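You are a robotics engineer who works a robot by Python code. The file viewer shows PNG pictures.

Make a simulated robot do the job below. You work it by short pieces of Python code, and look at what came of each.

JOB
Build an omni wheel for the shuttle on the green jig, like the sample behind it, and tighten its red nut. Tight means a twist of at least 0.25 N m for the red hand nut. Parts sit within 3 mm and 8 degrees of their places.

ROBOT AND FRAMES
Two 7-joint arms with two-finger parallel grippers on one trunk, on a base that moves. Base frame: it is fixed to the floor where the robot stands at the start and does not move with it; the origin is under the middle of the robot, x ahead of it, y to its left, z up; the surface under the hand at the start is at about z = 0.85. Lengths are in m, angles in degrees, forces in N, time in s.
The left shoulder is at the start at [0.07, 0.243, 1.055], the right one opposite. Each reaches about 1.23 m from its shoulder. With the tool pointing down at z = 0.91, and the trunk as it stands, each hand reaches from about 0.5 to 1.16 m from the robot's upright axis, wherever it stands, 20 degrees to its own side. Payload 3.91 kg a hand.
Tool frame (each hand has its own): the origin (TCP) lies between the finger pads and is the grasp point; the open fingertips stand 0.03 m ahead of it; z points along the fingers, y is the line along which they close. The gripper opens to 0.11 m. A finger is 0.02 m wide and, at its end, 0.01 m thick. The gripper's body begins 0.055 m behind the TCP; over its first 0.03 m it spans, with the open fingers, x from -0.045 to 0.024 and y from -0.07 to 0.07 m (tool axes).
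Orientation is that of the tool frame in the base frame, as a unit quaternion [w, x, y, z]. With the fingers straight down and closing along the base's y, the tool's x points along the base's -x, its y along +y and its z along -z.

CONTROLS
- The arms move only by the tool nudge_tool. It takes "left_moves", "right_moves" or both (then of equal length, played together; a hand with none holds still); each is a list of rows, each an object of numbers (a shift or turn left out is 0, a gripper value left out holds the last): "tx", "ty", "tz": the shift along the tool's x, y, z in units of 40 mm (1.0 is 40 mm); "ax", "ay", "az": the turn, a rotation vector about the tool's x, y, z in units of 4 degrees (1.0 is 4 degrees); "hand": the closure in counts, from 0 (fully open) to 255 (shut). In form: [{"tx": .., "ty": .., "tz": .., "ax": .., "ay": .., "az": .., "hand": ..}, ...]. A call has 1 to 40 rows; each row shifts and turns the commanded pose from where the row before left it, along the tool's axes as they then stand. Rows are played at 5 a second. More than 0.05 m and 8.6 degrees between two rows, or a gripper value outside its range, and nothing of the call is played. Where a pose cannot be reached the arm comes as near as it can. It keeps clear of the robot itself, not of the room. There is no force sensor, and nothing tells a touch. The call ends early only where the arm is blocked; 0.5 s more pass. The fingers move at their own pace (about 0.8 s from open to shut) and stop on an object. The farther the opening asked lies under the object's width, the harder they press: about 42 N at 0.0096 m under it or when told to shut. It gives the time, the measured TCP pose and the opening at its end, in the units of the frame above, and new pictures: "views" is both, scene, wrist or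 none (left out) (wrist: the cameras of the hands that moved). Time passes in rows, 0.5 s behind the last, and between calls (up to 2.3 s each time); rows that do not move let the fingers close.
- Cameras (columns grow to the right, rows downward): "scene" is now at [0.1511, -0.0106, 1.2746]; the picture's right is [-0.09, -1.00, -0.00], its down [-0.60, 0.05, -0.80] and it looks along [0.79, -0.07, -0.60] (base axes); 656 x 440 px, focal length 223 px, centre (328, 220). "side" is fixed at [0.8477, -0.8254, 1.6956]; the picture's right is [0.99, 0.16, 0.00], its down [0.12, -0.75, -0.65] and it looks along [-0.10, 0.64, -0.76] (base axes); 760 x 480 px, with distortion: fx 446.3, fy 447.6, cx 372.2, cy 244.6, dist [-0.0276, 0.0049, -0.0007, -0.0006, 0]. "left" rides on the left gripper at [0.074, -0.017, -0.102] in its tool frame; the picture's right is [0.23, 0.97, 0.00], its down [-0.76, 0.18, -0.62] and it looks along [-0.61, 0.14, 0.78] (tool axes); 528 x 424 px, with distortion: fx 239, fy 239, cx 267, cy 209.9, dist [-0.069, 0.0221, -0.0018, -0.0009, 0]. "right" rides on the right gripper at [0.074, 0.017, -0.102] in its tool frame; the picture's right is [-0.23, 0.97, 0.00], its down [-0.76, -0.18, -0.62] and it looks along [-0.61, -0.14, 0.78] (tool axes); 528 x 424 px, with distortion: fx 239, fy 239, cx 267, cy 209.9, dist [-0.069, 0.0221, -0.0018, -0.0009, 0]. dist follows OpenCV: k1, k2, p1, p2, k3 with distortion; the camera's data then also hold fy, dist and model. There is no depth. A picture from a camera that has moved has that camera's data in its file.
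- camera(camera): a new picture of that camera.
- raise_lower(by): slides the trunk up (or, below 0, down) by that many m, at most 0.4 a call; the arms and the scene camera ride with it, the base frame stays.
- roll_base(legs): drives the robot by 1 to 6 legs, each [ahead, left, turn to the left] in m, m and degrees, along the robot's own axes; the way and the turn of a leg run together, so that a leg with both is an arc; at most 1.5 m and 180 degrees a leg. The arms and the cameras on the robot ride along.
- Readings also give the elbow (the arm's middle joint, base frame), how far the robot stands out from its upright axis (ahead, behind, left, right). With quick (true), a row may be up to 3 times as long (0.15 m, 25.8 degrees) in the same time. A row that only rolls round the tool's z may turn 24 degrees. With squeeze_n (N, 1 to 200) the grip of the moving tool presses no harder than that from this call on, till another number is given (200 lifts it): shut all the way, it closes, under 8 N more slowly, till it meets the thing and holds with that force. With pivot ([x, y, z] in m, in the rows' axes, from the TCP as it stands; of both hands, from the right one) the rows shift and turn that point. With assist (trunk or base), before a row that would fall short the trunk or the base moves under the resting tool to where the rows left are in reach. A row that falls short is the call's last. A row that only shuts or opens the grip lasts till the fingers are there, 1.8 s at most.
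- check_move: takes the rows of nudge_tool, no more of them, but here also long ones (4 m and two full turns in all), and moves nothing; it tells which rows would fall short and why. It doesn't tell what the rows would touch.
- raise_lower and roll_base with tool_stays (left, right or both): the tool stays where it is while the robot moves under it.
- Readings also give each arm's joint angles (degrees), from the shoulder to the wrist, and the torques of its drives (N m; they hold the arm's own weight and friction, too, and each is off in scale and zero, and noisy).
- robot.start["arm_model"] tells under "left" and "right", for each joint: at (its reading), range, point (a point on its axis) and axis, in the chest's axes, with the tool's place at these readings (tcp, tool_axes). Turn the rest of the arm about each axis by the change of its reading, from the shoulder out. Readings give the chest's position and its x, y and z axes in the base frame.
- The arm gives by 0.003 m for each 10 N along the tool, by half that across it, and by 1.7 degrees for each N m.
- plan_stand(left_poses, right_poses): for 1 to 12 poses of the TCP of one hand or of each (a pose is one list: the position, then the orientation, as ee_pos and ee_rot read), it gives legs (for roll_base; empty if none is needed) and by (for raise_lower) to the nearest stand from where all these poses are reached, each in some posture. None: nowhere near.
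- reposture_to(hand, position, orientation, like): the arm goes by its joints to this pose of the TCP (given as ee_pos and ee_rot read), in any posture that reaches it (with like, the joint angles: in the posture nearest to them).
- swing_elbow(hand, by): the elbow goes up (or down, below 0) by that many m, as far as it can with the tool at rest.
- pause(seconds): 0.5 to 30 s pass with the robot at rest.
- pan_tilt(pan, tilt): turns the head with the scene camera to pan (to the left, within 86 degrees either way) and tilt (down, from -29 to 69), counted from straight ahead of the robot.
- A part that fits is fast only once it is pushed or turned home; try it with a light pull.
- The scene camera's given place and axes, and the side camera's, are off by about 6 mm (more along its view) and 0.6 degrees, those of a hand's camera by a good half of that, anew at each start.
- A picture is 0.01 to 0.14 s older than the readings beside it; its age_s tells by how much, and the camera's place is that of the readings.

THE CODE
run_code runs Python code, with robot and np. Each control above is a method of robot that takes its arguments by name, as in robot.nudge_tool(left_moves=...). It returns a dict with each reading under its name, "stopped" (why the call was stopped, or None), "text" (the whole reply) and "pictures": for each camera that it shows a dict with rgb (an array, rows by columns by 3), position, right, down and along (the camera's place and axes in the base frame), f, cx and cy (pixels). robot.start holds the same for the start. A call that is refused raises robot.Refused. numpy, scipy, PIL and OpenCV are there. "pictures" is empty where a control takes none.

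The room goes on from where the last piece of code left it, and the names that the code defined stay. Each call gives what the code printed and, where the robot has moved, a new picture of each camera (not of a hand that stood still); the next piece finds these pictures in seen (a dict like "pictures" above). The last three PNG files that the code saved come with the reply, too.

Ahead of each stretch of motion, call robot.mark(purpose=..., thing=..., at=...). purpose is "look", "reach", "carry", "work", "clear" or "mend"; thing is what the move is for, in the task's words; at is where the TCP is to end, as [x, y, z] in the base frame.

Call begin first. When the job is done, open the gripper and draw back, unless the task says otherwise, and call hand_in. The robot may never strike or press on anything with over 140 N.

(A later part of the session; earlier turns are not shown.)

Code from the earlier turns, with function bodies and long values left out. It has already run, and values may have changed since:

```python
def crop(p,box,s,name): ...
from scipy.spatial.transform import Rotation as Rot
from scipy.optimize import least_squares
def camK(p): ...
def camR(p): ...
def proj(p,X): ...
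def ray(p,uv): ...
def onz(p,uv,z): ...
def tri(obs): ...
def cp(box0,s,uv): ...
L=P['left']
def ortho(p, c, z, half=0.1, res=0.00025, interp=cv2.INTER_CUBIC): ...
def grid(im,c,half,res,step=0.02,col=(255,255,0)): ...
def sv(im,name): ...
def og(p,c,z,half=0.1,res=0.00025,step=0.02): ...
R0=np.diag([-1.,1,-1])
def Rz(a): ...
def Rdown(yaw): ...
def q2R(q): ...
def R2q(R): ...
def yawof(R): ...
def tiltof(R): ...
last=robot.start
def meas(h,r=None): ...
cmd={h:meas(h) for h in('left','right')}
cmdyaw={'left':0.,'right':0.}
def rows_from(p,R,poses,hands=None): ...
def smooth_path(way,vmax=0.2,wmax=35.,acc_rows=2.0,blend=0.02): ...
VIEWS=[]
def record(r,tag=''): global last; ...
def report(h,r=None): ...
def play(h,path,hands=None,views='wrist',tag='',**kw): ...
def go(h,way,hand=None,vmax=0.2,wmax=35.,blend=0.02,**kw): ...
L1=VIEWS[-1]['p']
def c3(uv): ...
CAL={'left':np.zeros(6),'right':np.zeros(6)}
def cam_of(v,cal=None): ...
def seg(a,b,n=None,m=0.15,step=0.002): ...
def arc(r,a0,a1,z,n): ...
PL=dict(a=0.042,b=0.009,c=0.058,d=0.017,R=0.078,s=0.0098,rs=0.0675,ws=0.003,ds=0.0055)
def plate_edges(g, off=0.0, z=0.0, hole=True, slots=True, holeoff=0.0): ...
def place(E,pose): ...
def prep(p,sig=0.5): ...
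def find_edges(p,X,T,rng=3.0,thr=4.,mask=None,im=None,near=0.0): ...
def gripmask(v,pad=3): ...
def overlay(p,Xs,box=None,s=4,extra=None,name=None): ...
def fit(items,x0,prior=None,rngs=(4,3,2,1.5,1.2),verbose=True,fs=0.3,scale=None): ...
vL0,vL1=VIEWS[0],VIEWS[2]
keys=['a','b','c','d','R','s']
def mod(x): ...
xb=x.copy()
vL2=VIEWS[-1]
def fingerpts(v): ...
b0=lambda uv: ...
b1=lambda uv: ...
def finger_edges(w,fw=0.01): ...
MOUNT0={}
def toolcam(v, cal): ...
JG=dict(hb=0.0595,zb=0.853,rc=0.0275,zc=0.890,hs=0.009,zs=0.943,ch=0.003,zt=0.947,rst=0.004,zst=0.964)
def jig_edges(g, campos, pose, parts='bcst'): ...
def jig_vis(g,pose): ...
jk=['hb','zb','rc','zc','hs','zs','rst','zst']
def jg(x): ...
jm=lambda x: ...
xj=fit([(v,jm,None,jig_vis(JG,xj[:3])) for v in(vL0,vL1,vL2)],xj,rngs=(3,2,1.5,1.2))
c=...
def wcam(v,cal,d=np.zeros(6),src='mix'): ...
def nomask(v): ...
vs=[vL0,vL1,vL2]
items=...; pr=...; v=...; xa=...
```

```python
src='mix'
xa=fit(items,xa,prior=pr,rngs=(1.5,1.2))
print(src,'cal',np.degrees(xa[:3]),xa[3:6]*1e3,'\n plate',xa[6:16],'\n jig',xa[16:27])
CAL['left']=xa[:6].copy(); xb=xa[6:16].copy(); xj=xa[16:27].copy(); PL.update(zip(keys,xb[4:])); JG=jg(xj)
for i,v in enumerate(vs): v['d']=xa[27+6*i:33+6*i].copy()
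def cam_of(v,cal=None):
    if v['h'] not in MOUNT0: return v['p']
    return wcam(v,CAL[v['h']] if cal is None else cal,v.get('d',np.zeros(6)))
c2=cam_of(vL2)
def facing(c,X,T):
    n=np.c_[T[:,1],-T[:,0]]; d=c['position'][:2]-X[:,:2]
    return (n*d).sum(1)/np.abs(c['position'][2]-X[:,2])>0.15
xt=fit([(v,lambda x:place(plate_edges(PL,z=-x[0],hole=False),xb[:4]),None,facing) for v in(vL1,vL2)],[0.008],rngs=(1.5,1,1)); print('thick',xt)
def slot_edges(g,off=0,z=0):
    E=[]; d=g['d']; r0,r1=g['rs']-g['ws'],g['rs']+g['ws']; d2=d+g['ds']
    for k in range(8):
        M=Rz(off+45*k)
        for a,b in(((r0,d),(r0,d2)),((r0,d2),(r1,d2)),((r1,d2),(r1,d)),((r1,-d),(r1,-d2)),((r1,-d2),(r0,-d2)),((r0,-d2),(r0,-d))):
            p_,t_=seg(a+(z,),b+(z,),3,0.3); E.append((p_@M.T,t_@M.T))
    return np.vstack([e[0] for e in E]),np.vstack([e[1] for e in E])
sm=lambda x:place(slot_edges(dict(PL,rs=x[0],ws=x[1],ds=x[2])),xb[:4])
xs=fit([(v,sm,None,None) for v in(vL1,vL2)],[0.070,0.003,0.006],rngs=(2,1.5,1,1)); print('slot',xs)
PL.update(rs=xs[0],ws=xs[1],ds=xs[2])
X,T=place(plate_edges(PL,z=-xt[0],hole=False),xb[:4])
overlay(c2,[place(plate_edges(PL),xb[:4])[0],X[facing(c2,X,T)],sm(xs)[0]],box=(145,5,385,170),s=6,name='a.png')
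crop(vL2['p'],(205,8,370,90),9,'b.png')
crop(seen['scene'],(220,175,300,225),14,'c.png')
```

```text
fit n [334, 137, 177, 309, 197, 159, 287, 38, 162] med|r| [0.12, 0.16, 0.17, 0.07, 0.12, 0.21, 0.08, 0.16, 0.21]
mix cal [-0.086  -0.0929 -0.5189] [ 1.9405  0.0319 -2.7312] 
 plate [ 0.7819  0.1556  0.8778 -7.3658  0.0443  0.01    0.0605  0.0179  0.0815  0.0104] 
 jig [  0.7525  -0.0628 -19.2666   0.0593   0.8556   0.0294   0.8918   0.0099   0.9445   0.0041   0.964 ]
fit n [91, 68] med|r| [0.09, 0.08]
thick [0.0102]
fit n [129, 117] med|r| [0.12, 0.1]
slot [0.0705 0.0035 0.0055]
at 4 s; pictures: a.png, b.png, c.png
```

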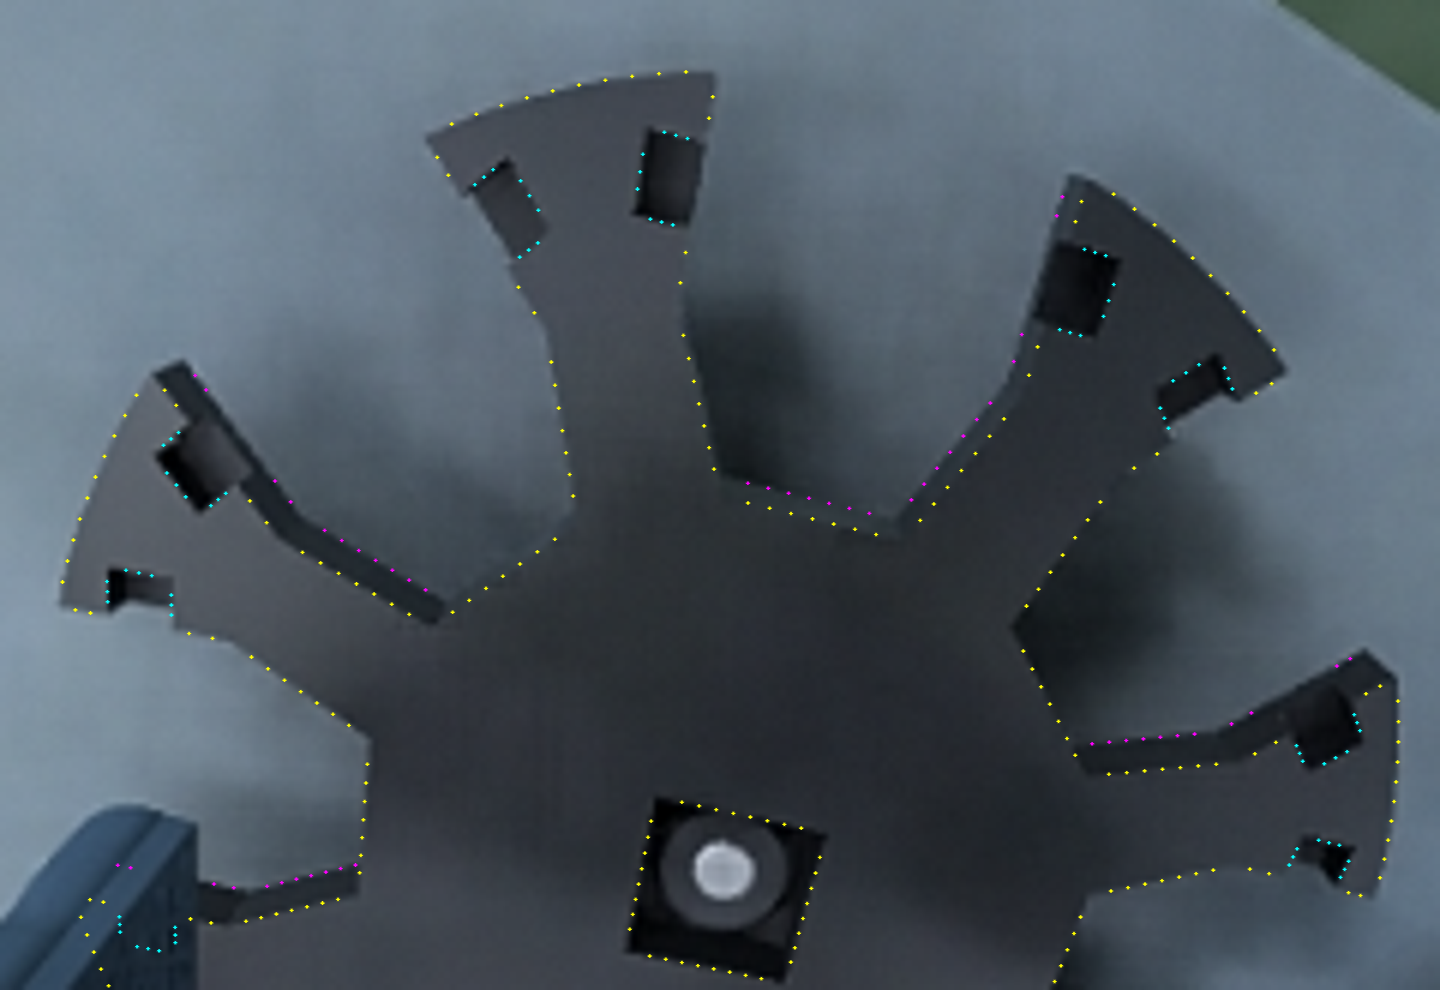

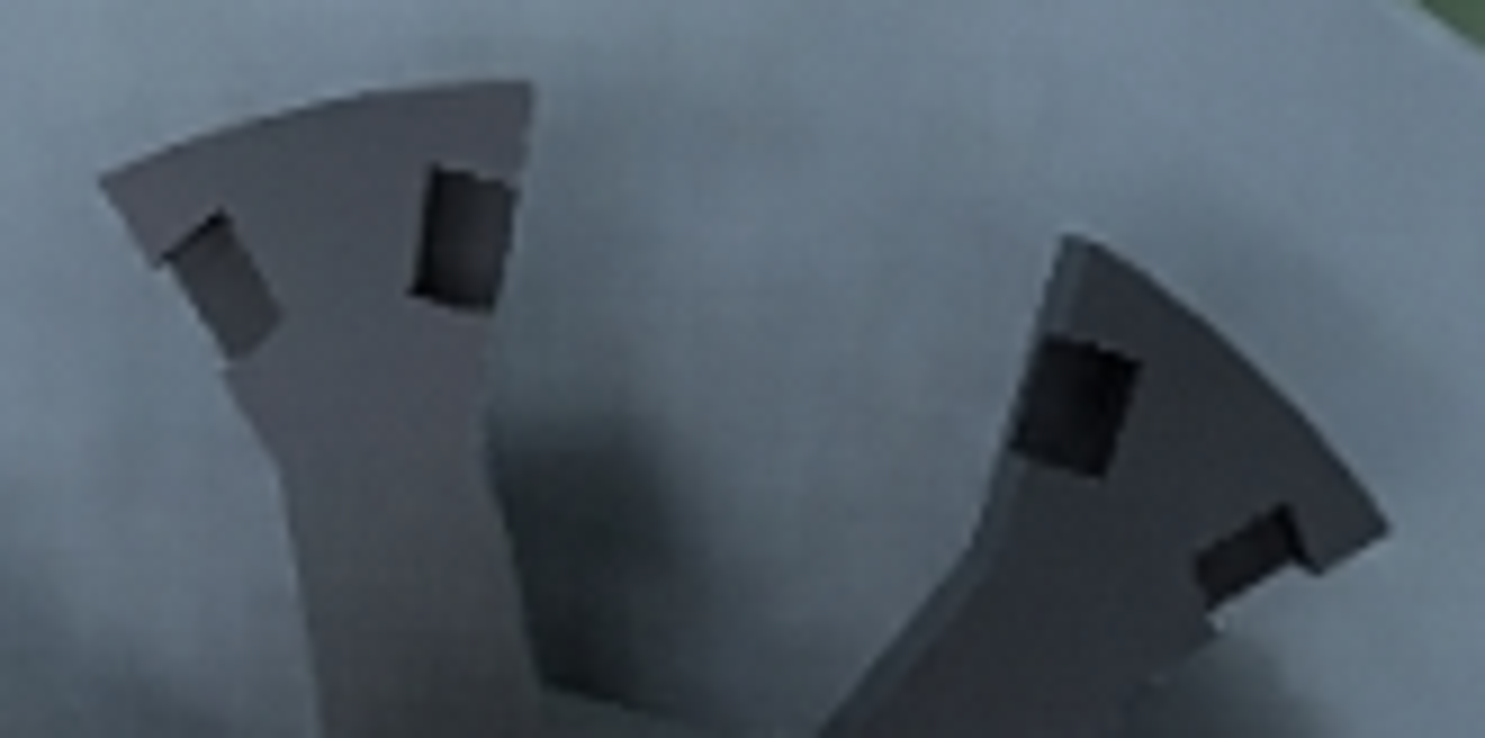

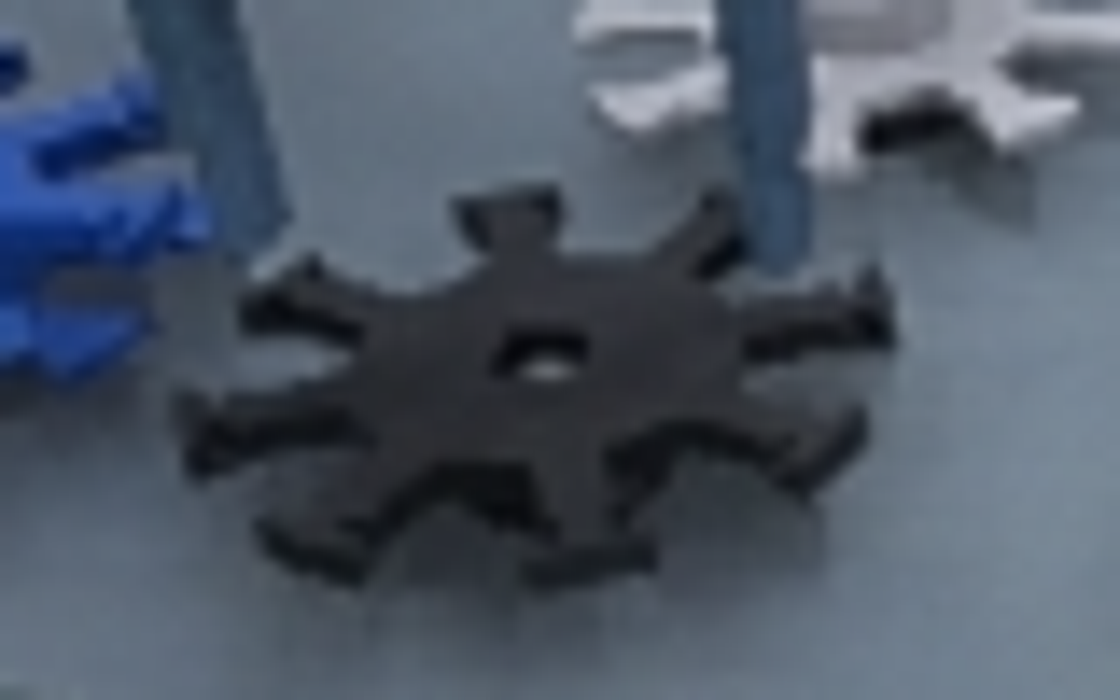

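```python
def tool_of(v):
    Rm,tm=MOUNT0[v['h']]
    Rc=camR(v['p']).T@Rm; pc=v['p']['position']-Rc@tm
    R=Rot.from_matrix([Rc,v['R']]).mean().as_matrix(); pos=(pc+v['pos'])/2
    d=v.get('d',np.zeros(6))
    return pos+d[3:],Rot.from_rotvec(d[:3]).as_matrix()@R
def H(w): return 255*(1-w/0.11)
pe,Re=tool_of(vL2); off=pe-cmd['left'][0]; oy=yawof(Re)-cmdyaw['left']; print(pe,off,oy,tiltof(Re))
tg=np.array([0.7816,0.1555,0.8985])-off
path=smooth_path([(cmd['left'][0],cmdyaw['left']),(tg,-7.37-oy)],vmax=0.08)
hands=[H(0.102)]+[None]*(len(path)-1)
path+=[path[-1]]*2; hands+=[None,255]
r=play('left',path,hands,tag='grip black',squeeze_n=40)
v=VIEWS[-1]
```

```text
[0.7818 0.1554 0.9381] [-0.0002  0.0019  0.0001] -0.106540147866383 [0.0533 0.0824]
left t 6.6 stop None pos [0.7794 0.155  0.8997] yaw -7.22 tilt [ 0.11 -0.12] err mm [-2.44  1.4   1.32] w 0.0878
   q [95.4, 41.7, -92.6, 102.7, -86.2, 89.7, -126.3] tau [44.42, -1.0, 26.0, 0.1, 0.7, 0.58, -0.03]
at 7 s; pictures: scene, left, side
```

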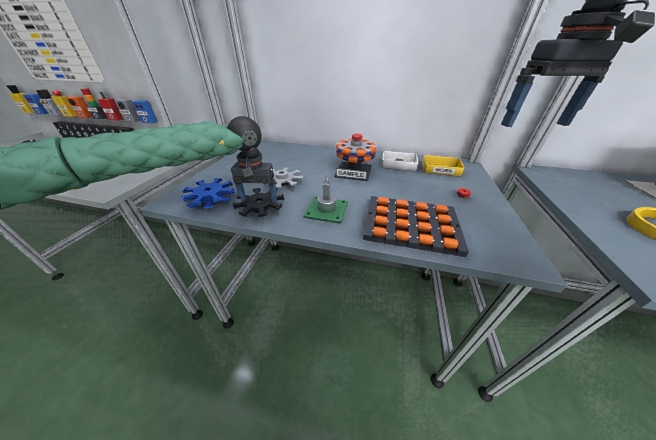

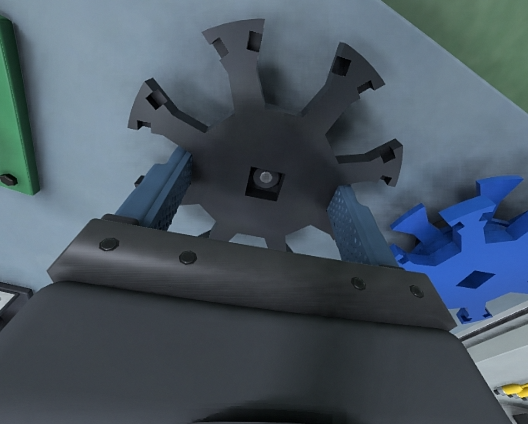

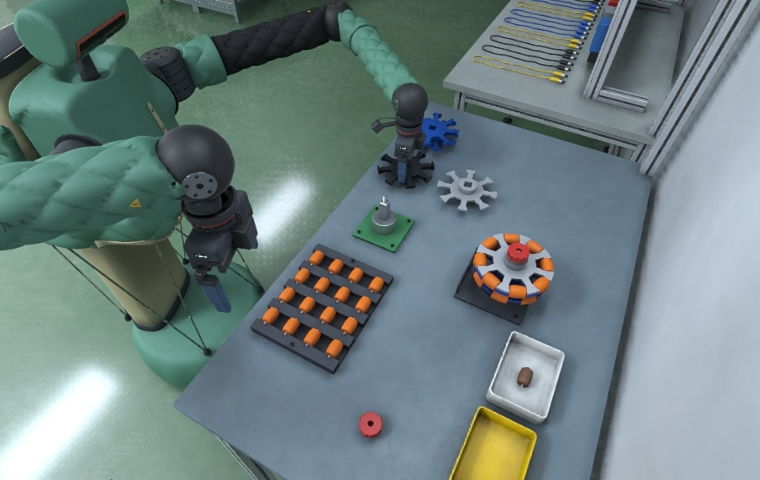

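```python
def handcam(v):
    t=toolcam(v,CAL[v['h']]); q=dict(t)
    q['right'],q['down'],q['along']=camR(t)@R0; q['position']=R0@t['position']
    return q
def plate_all(g=None,off=0,z=0,hole=True):
    g=g or PL
    a=plate_edges(g,off,z,hole); b=slot_edges(g,off,z)
    return np.vstack([a[0],b[0]]),np.vstack([a[1],b[1]])
EB=plate_all()
def inhand(v,E,x0,rngs=(4,3,2,1.5,1.2),name=None,vf=None):
    hc=handcam(v)
    x=fit([(v,lambda x:place(E,x),lambda x:hc,vf)],x0,rngs=rngs)
    print('in hand mm',np.round(x[:3]*1e3,2),'yaw,tilts',np.round(x[3:],2))
    if name: overlay(hc,[place(E,x)[0]],s=None,name=name)
    return x
vG=VIEWS[-1]; print(tool_of(vG)[0])
xh=inhand(vG,EB,[0,0,-0.021,0,0,0])
robot.mark(purpose='carry',thing='black plate',at=[0.753,-0.063,0.921])
p0=cmd['left'][0]
r=go('left',[(p0+[0,0,0.045],cmdyaw['left']),((0.772,0.08,1.012),-11),((0.7535,-0.0645,1.008),-19.3)],blend=[0.03,0.06],tag='black over jig')
vJ=VIEWS[-1]; print(tool_of(vJ)[0])
xh=inhand(vJ,EB,xh,name='a.png')
```

```text
[0.7796 0.1547 0.8991]
fit n [255] med|r| [0.07]
in hand mm [  1.54   0.41 -19.92] yaw,tilts [ 0.19  0.23 -0.42]
left t 9.2 stop None pos [ 0.7533 -0.0627  1.0095] yaw -19.34 tilt [-0.13 -0.09] err mm [-0.2  1.8  1.5] w 0.0878
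   q [101.1, 21.9, -88.1, 95.7, -79.4, 94.6, -124.8] tau [49.3, 1.28, 27.05, -0.88, 0.82, 0.72, 0.0]
[ 0.7544 -0.0627  1.0089]
fit n [258] med|r| [0.09]
in hand mm [  1.55   0.41 -19.94] yaw,tilts [ 0.19  0.22 -0.4 ]
at 9 s; pictures: scene, left, side, a.png
```

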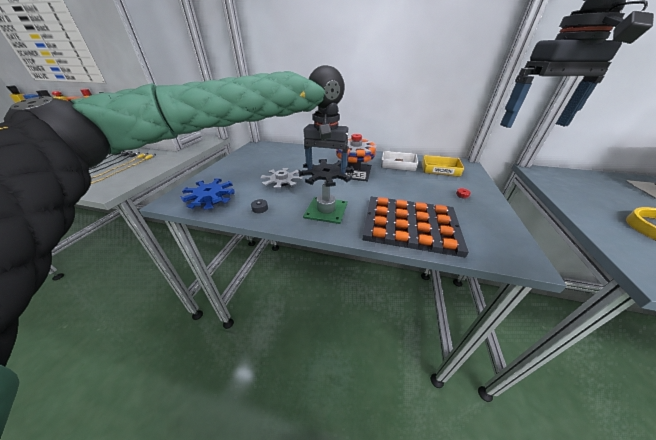

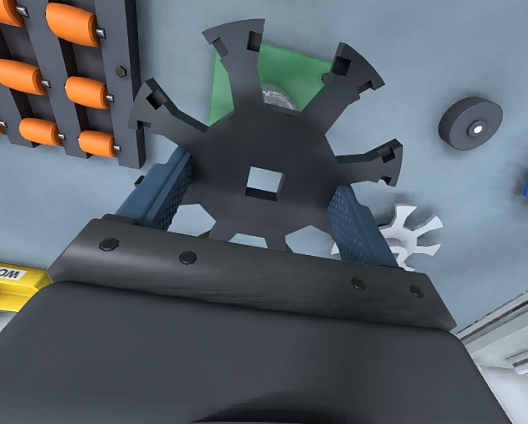

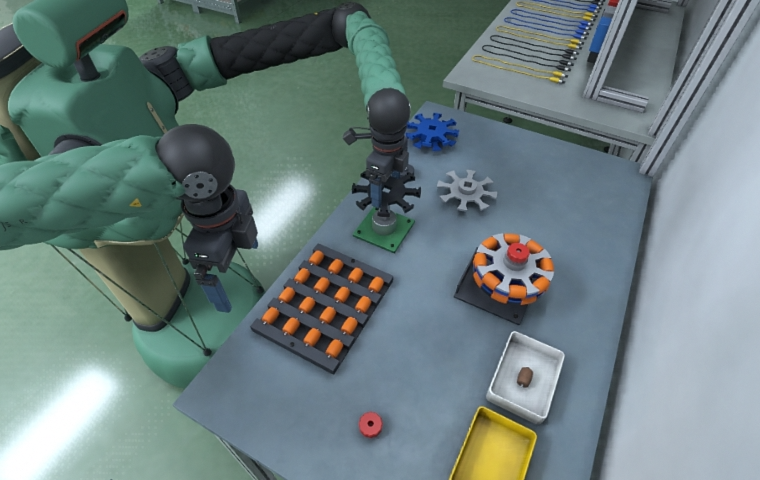

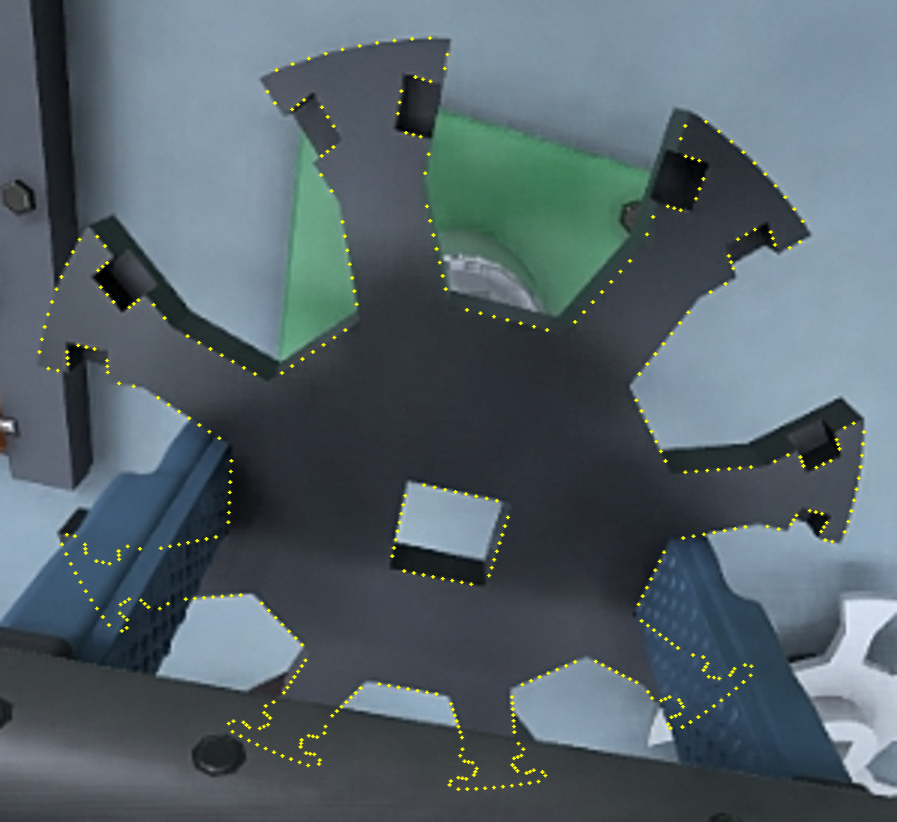

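```python
JIG=np.array([0.7528,-0.0632]); JYAW=-19.27
def held_world(v,xh):
    p,R=tool_of(v); return p+R@R0@xh[:3], yawof(R)+xh[3]
pw,yw=held_world(vJ,xh); print(pw,yw)
d=np.r_[JIG,0.9605]-pw
p0=cmd['left'][0]
r=go('left',[(p0+[d[0],d[1],-0.012],cmdyaw['left']+JYAW-yw),(p0+d,cmdyaw['left']+JYAW-yw)],vmax=0.07,blend=0.008,tag='black on stud')
vK=VIEWS[-1]
xh=inhand(vK,EB,xh); print(held_world(vK,xh))
X,T=jig_edges(JG,np.zeros(3),[*JIG,JYAW])
overlay(cam_of(vK),[X],box=(180,30,370,220),s=6,name='a.png');
crop(vK['p'],(235,150,295,215),14,'b.png')
```

```text
[ 0.7559 -0.0629  0.989 ] -19.125368855591486
left t 10.5 stop None pos [ 0.7499 -0.063   0.9799] yaw -19.34 tilt [-0.13 -0.09] err mm [-0.46  1.83  0.35] w 0.0878
   q [100.3, 22.1, -89.7, 96.9, -80.4, 92.7, -124.3] tau [49.61, 0.35, 27.02, -0.56, 0.77, 0.47, 0.06]
fit n [259] med|r| [0.09]
in hand mm [  1.55   0.4  -19.93] yaw,tilts [ 0.18  0.2  -0.39]
(array([ 0.7522, -0.0635,  0.9599]), np.float64(-19.18696545796023))
at 10 s; pictures: scene, left, side, a.png, b.png
```

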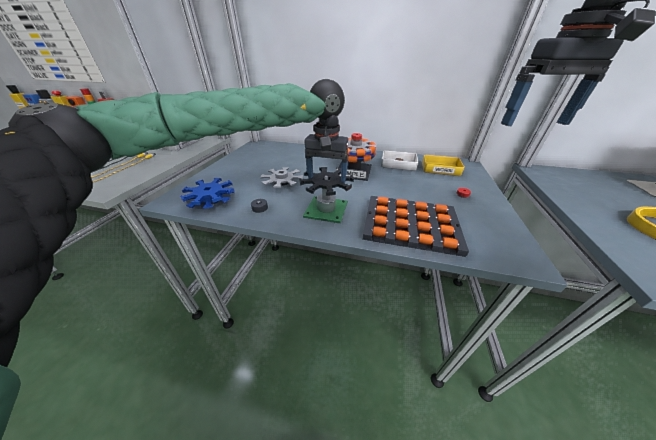

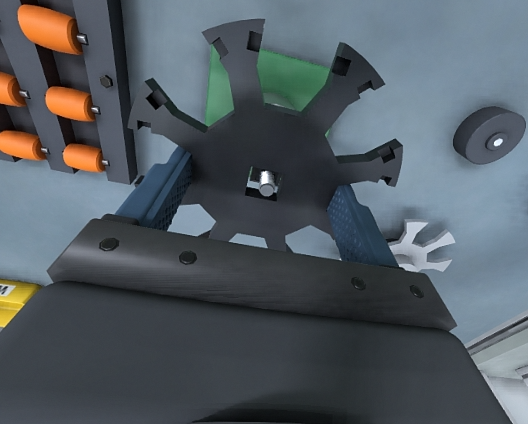

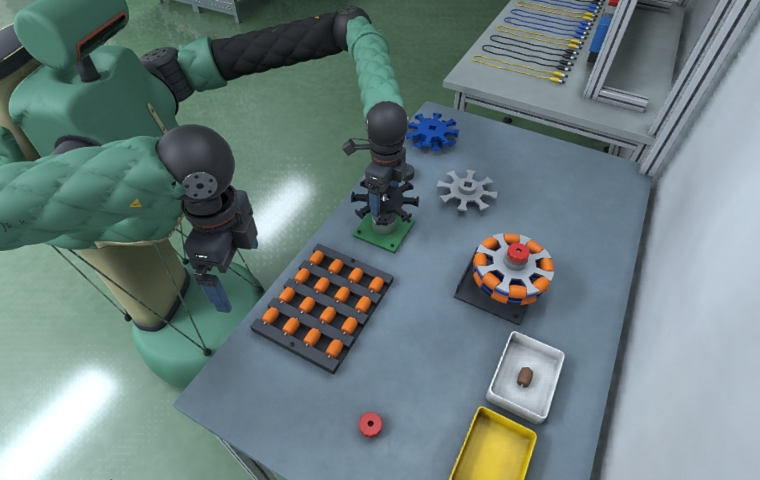

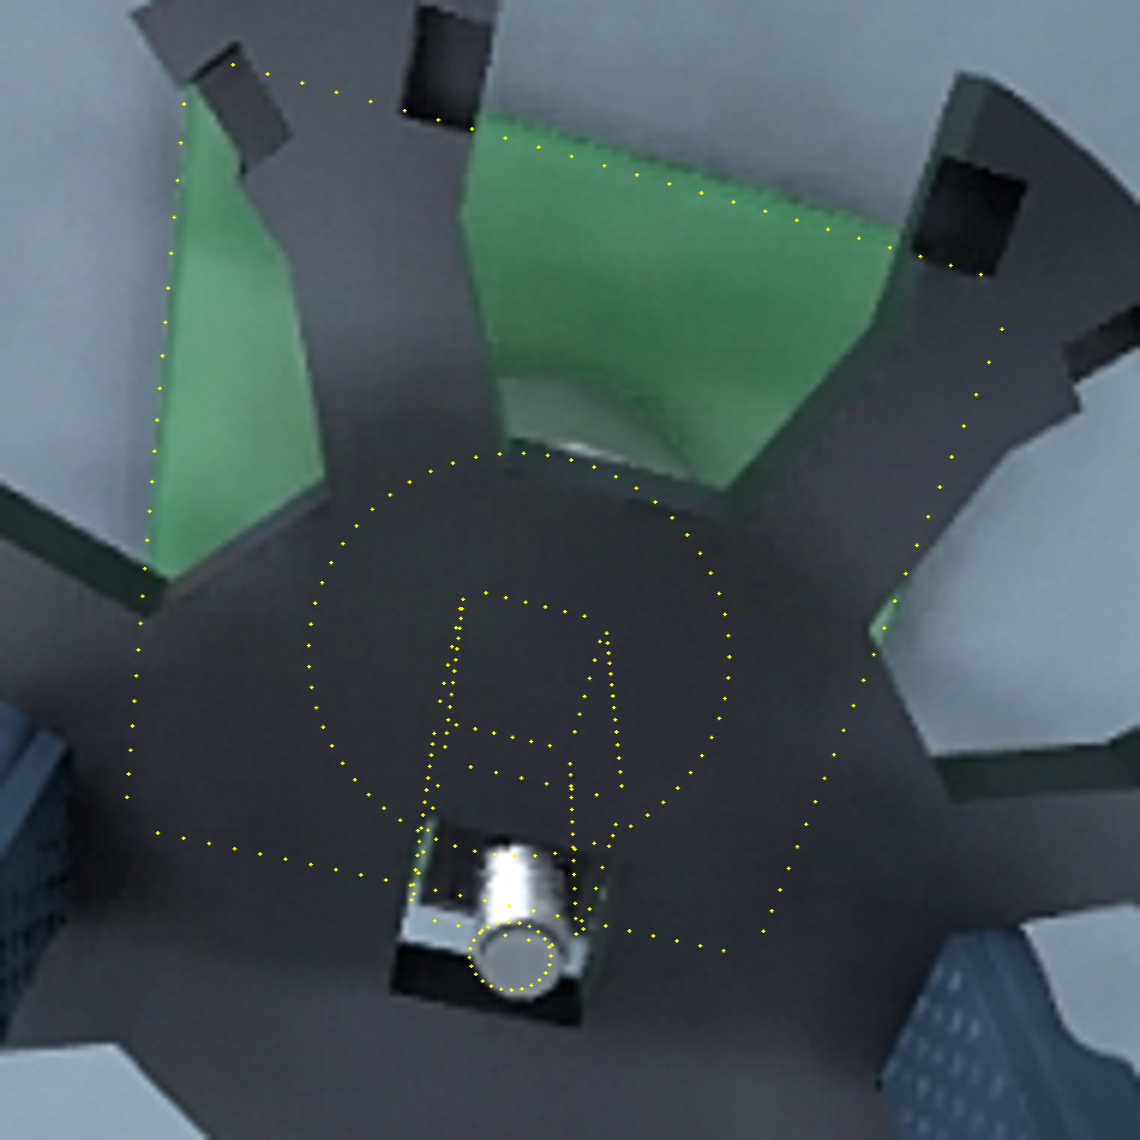

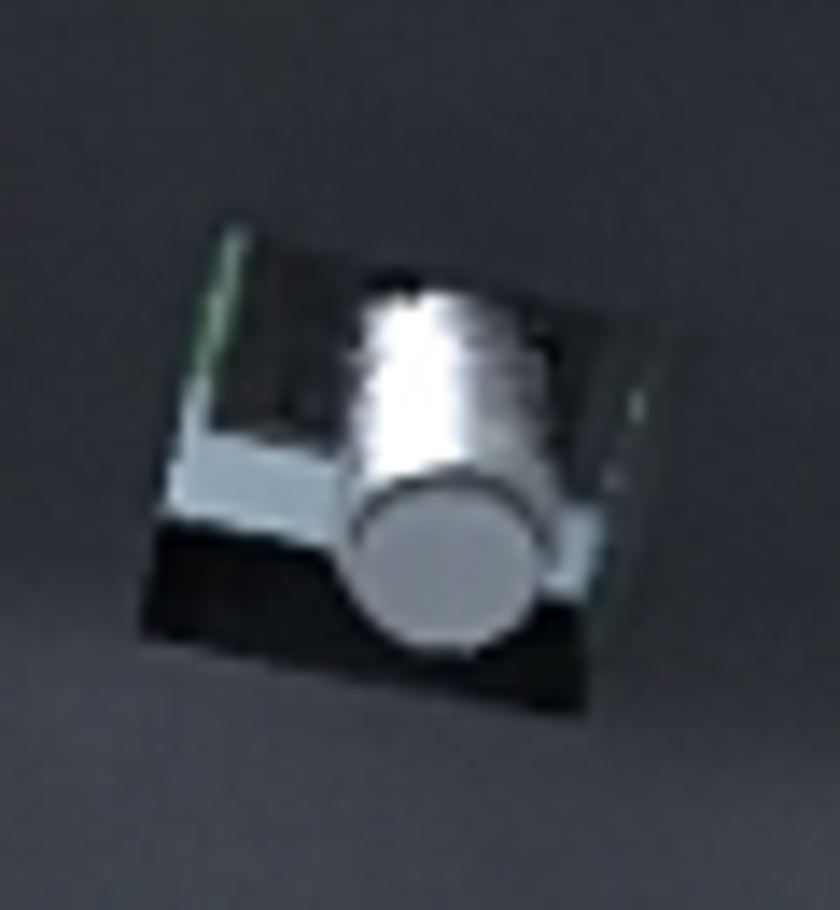

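```python
uv=cp((235,150),14,(447,565))
ps=onz(cam_of(vK),[uv],0.9645)[0]; pw,yw=held_world(vK,xh); print(ps,pw,(ps-pw)*1e3)
d=np.r_[(ps-pw)[:2]*0.9,0]
p0=cmd['left'][0]
r=go('left',[(p0+d+[0,0,-0.003],cmdyaw['left']),(p0+d+[0,0,-0.054],cmdyaw['left'])],vmax=0.04,blend=0.002,tag='black down')
vK2=VIEWS[-1]
xh=inhand(vK2,EB,xh); print(held_world(vK2,xh))
```

```text
[ 0.7532 -0.0621  0.9645] [ 0.7522 -0.0635  0.9599] [1.0053 1.3946 4.5981]
left t 12.7 stop None pos [ 0.7501 -0.0619  0.926 ] yaw -19.34 tilt [-0.25 -0.07] err mm [-1.17  1.67  0.45] w 0.0878
   q [97.1, 22.5, -91.4, 97.9, -83.5, 90.1, -124.0] tau [50.18, 1.44, 26.94, 0.18, 0.45, 0.42, -0.07]
fit n [242] med|r| [0.08]
in hand mm [  1.55   0.41 -19.94] yaw,tilts [ 0.19  0.22 -0.38]
(array([ 0.7517, -0.0624,  0.9055]), np.float64(-19.078688050735988))
at 13 s; pictures: scene, left, side
```

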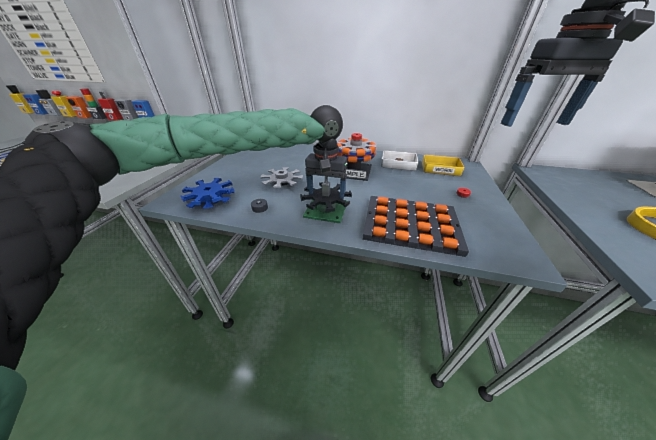

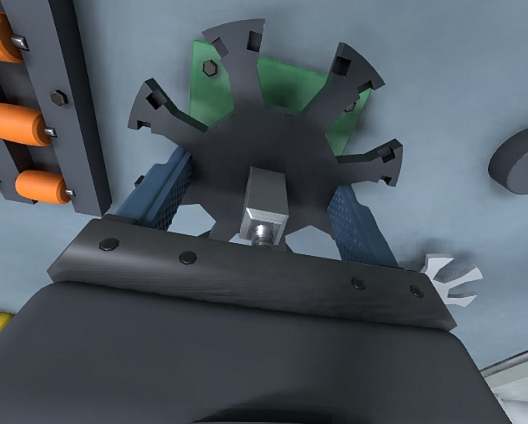

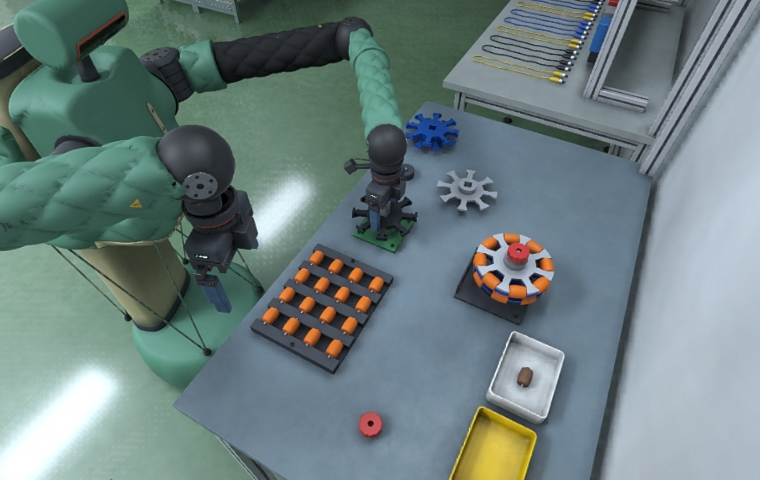

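```python
p0=cmd['left'][0]
r=go('left',[(p0+[0,0,-0.0085],cmdyaw['left'])],vmax=0.025,tag='black seat')
vK3=VIEWS[-1]
xh=inhand(vK3,EB,xh); print(held_world(vK3,xh))
```

```text
left t 13.8 stop None pos [ 0.7509 -0.0628  0.9231] yaw -19.34 tilt [-0.25 -0.07] err mm [-0.37  0.77  6.05] w 0.0878
   q [96.8, 22.5, -91.5, 97.8, -83.7, 90.0, -124.0] tau [42.32, -0.28, 20.87, 0.45, 0.55, 0.34, 0.03]
fit n [241] med|r| [0.08]
in hand mm [  1.55   0.42 -19.93] yaw,tilts [ 0.19  0.2  -0.39]
(array([ 0.7525, -0.0626,  0.9024]), np.float64(-19.161299362168126))
at 14 s; pictures: scene, side
```

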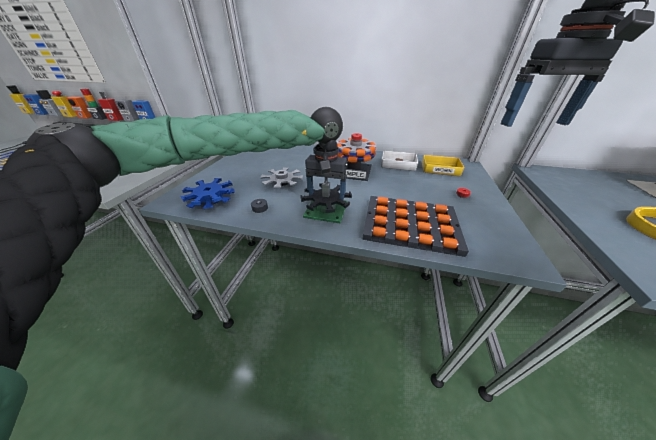

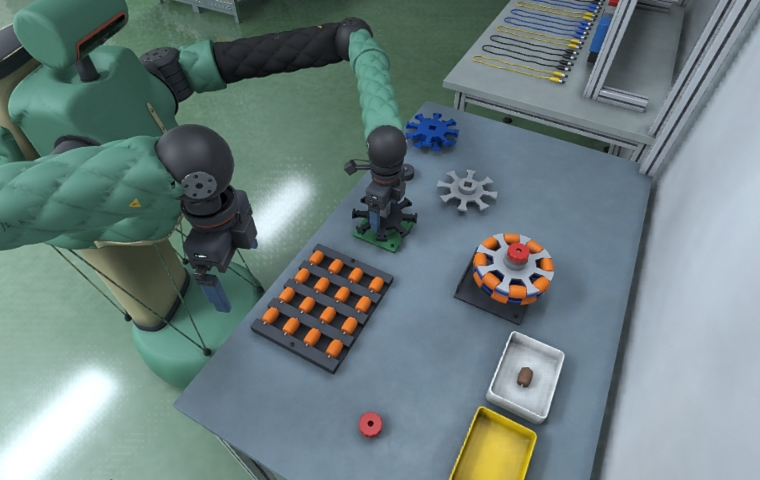

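```python
ZB=0.9024
print(tri([(cam_of(vL1),c3((1276,638))),(cam_of(vG),(475.5,279)),(cam_of(vL2),(450,241))]))
Eup=plate_all(off=22.5)
best=None
xu=fit([(v,lambda x:place(Eup,x),None,None) for v in(vL1,vL2,vG)],[0.8445,0.331,0.896,-6],rngs=(5,4,3,2,1.5,1.2)); print(xu)
overlay(cam_of(vL1),[place(Eup,xu)[0]],s=None,name='a.png')
overlay(cam_of(vL2),[place(Eup,xu)[0]],s=None,name='b.png');
```

```text
(array([0.8429, 0.333 , 0.8931]), [array([ 0.4, -0.2]), array([-1.3,  0.9]), array([ 0.5, -0.6])])
fit n [315, 225, 52] med|r| [0.14, 0.1, 0.63]
[ 0.8429  0.3307  0.8937 -7.2846]
at 14 s; pictures: a.png, b.png
```

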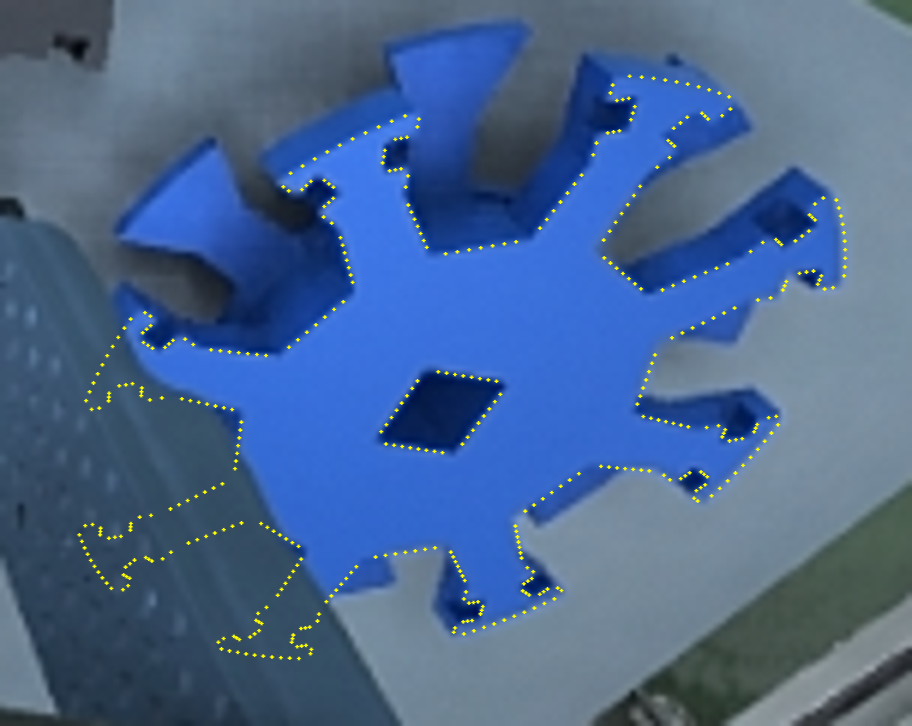

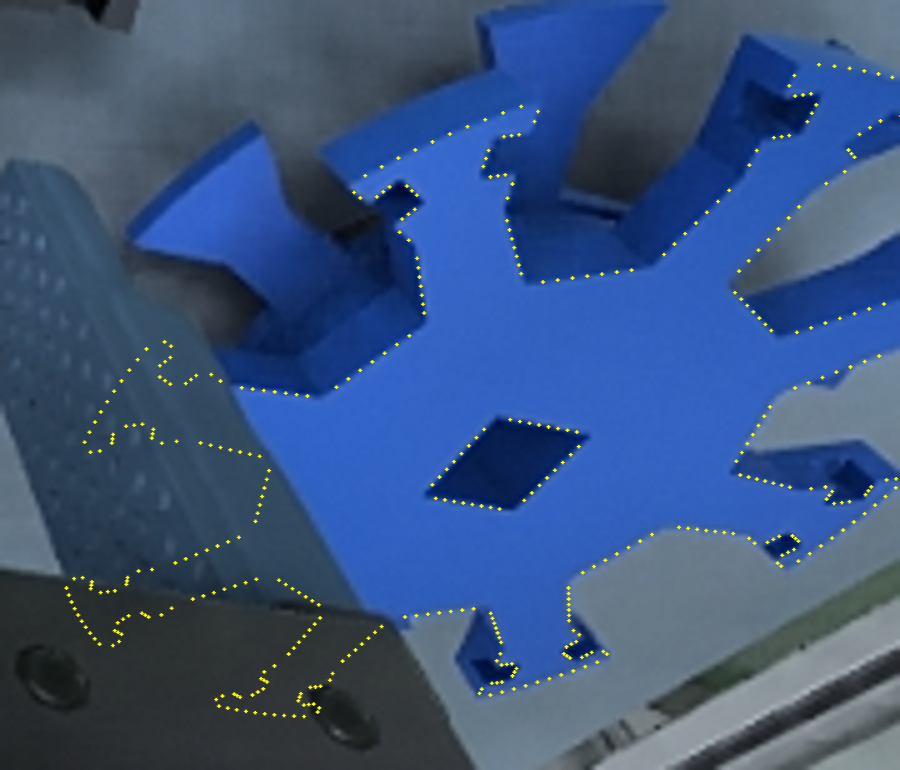

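```python
robot.mark(purpose='clear',thing='black plate',at=[0.843,0.329,0.965])
p0=cmd['left'][0]; y0=cmdyaw['left']
path=[(p0+[0,0,0.004],y0),(p0+[0,0,0.004],y0)]; hands=[None,H(0.102)]
pp=smooth_path([path[-1],(p0+[0,0,0.115],y0),(np.array([0.835,0.29,1.02]),12),(np.array([0.843,0.329,0.962]),15.2)],blend=[0.03,0.05])
path+=pp; hands+=[None]*len(pp)
r=play('left',path,hands,tag='over blue')
vB1=VIEWS[-1]
```

```text
left t 18.1 stop None pos [0.8414 0.3309 0.9624] yaw 15.29 tilt [-0.08 -0.24] err mm [-1.6  1.9  0.4] w 0.1018
   q [99.1, 50.6, -91.9, 92.2, -84.1, 94.4, -123.0] tau [41.46, -3.74, 24.2, 1.26, 0.81, 0.49, 0.05]
at 18 s; pictures: scene, left, side
```

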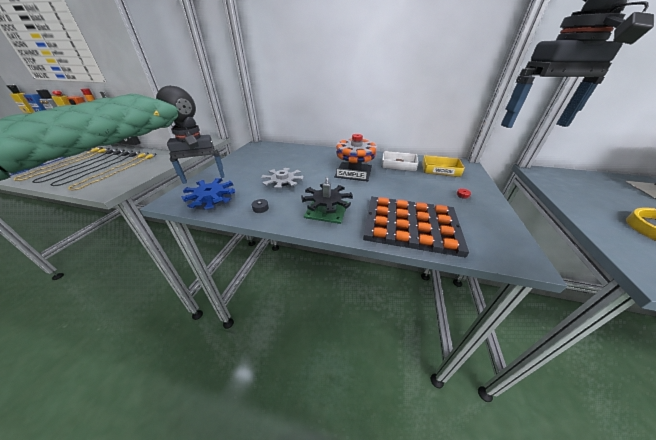

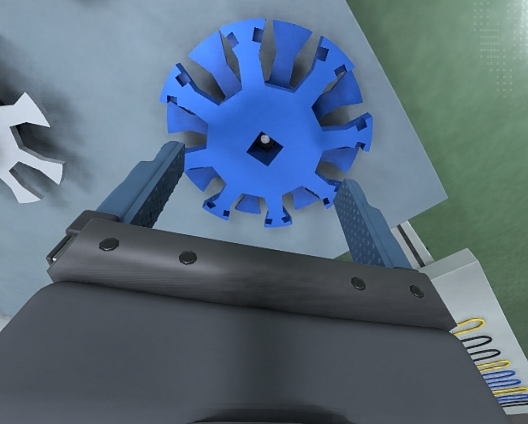

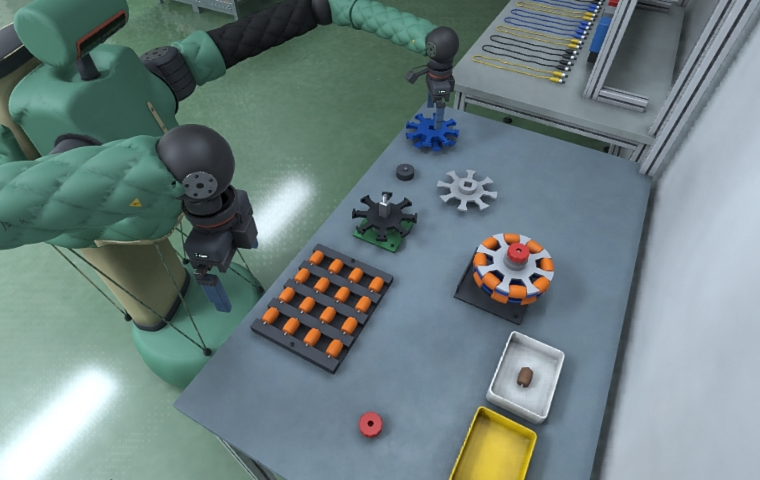

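```python
AM=robot.start['arm_model']
def fk(h,q,r=None,allpts=False):
    r=r or last; m=AM[h]; R=np.eye(3); t=np.zeros(3); pts=[];axs=[]
    for i in range(7):
        a=np.array(m['axis'][i]); a=a/np.linalg.norm(a); p=np.array(m['point'][i])
        pts.append(R@p+t); axs.append(R@a)
        Ri=Rot.from_rotvec(a*np.radians(q[i]-m['at'][i])).as_matrix()
        t=t+R@(p-Ri@p); R=R@Ri
    Cx=np.array(r['chest axes']).T; c=np.array(r['chest position'])
    P_=Cx@(R@np.array(m['tcp'])+t)+c; Rt=Cx@R@np.array(m['tool_axes']).T
    if allpts: return P_,Rt,np.array(pts)@Cx.T+c,np.array(axs)@Cx.T
    return P_,Rt
print(fk('left',last['left_joint angles']),meas('left')[0]); print(last['chest position'],last['chest axes'])
def ik(h,p,R,q0,w=0.0005):
    rg=np.array(AM[h]['range'])
    def f(q):
        P_,Rt=fk(h,q); return np.r_[(P_-p)*10,Rot.from_matrix(Rt@R.T).as_rotvec()*3,w*np.radians(q-q0)]
    s=least_squares(f,np.clip(q0,rg[:,0]+1,rg[:,1]-1),bounds=(rg[:,0],rg[:,1])); return s.x,np.abs(f(s.x)[:6]).max()
rng_=np.random.default_rng(0); rg=np.array(AM['right']['range']); sols=[]
for i in range(60):
    q,e=ik('right',np.array([0.70,-0.27,1.02]),Rdown(70.7),rng_.uniform(rg[:,0],rg[:,1]))
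    if e<1e-3: sols.append(q)
for q in sorted(sols,key=lambda q:q[0]): print(np.round(q),np.round(fk('right',q,allpts=True)[2][3],2))
```

```text
(array([0.8343, 0.3331, 0.9693]), array([[-0.9648, -0.263 ,  0.0072],
       [-0.263 ,  0.9648, -0.006 ],
       [-0.0054, -0.0077, -1.    ]])) [0.8414 0.3309 0.9624]
[0.0081, -0.0014, 1.055] [[1.0, 0.0001, -0.0079], [-0.0001, 1.0, 0.0008], [0.0079, -0.0008, 1.0]]
[-66. 126.  77. 111. 105. -91. -15.] [ 0.39 -0.66  1.19]
[-49. 130.  55. 111. -67.  80. 161.] [ 0.37 -0.64  1.28]
[-42. 134.  45. 111. -62.  74. 158.] [ 0.35 -0.61  1.33]
[-31. 146.  26. 111. -49.  61. 148.] [ 0.33 -0.53  1.43]
[-30. 147.  26. 111. 132. -60. -33.] [ 0.33 -0.52  1.44]
[-30. 147.  25. 111. -48.  60. 147.] [ 0.33 -0.52  1.44]
[-30. 147.  25. 111. -48.  60. 147.] [ 0.33 -0.52  1.44]
[-30. 147.  25. 111. -48.  60. 147.] [ 0.33 -0.52  1.44]
[ 78.  50. -57. 111. -89. 115. 168.] [ 0.44 -0.64  1.  ]
[ 78.  50. -57. 111. -89. 115. 168.] [ 0.44 -0.64  1.  ]
[  78.   50.  -57.  111.   91. -115.  -12.] [ 0.44 -0.64  1.  ]
[  78.   50.  -57.  111.   91. -115.  -12.] [ 0.44 -0.64  1.  ]
[  78.   50.  -57.  111.   91. -115.  -12.] [ 0.44 -0.64  1.  ]
[  78.   50.  -57.  111.   91. -115.  -12.] [ 0.44 -0.64  1.  ]
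[ 78.  50. -57. 111. -89. 115. 168.] [ 0.44 -0.64  1.  ]
[  93.   54.  -76.  111.   98. -104.  -13.] [ 0.41 -0.66  1.08]
[ 97.  55. -81. 111. -81. 102. 167.] [ 0.41 -0.66  1.1 ]
[102.  55. -87. 111. -79.  99. 167.] [ 0.4  -0.66  1.13]
[109.  55. -97. 111. -76.  94. 165.] [ 0.39 -0.66  1.17]
[ 135.   47. -131.  111.  116.  -76.  -21.] [ 0.36 -0.62  1.31]
[ 146.   39. -147.  111.  -54.   66.  152.] [ 0.34 -0.57  1.4 ]
[ 146.   39. -147.  111.  -54.   66.  152.] [ 0.34 -0.57  1.4 ]
[ 146.   39. -147.  111.  -54.   66.  152.] [ 0.34 -0.57  1.4 ]
at 18 s; pictures: none, as the robot has not moved
```

```python
crop(vJ['p'],(0,0,150,180),6,'a.png'); crop(vK2['p'],(0,15,120,225),5,'b.png')
q0=np.array(last['right_joint angles'])
qt,e=ik('right',np.array([0.735,-0.245,1.0]),Rdown(70.7),np.array([100,50,-85,108,98,-98,-13.])); print(qt,e)
for t in np.linspace(0,1,11):
    P_,Rt,pts_,_=fk('right',q0+(qt-q0)*t,allpts=True); print(round(t,1),P_,Rt[:,2],pts_[3])
```

```text
[ 98.4541  50.9744 -86.1611 107.1276  98.2401 -98.2599 -13.7473] 1.4562395738907936e-09
0.0 [ 0.569  -0.4602  1.1865] [ 0.0051 -0.     -1.    ] [ 0.1235 -0.6896  1.3568]
0.1 [ 0.5497 -0.5315  1.1645] [ 0.0387  0.0784 -0.9962] [ 0.0788 -0.7269  1.2979]
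0.2 [ 0.5394 -0.5779  1.1258] [ 0.0599  0.1638 -0.9847] [ 0.0565 -0.7551  1.2298]
0.3 [ 0.5434 -0.5972  1.0786] [ 0.0661  0.247  -0.9668] [ 0.0582 -0.7737  1.16  ]
0.4 [ 0.5623 -0.5895  1.0323] [ 0.0554  0.317  -0.9468] [ 0.0832 -0.7823  1.0963]
0.5 [ 0.5931 -0.5575  0.9946] [ 0.0294  0.363  -0.9314] [ 0.1281 -0.7807  1.0457]
0.6 [ 0.6297 -0.5061  0.9706] [-0.0056  0.375  -0.927 ] [ 0.1879 -0.7693  1.0139]
0.7 [ 0.6658 -0.4418  0.9614] [-0.0388  0.346  -0.9375] [ 0.2557 -0.7486  1.0045]
0.8 [ 0.6965 -0.372   0.9655] [-0.0567  0.2723 -0.9606] [ 0.3243 -0.7192  1.0188]
0.9 [ 0.7194 -0.3042  0.9793] [-0.0463  0.155  -0.9869] [ 0.3863 -0.6821  1.056 ]
1.0 [ 0.735 -0.245  1.   ] [ 0. -0. -1.] [ 0.4352 -0.6385  1.113 ]
at 18 s; pictures: a.png, b.png
```

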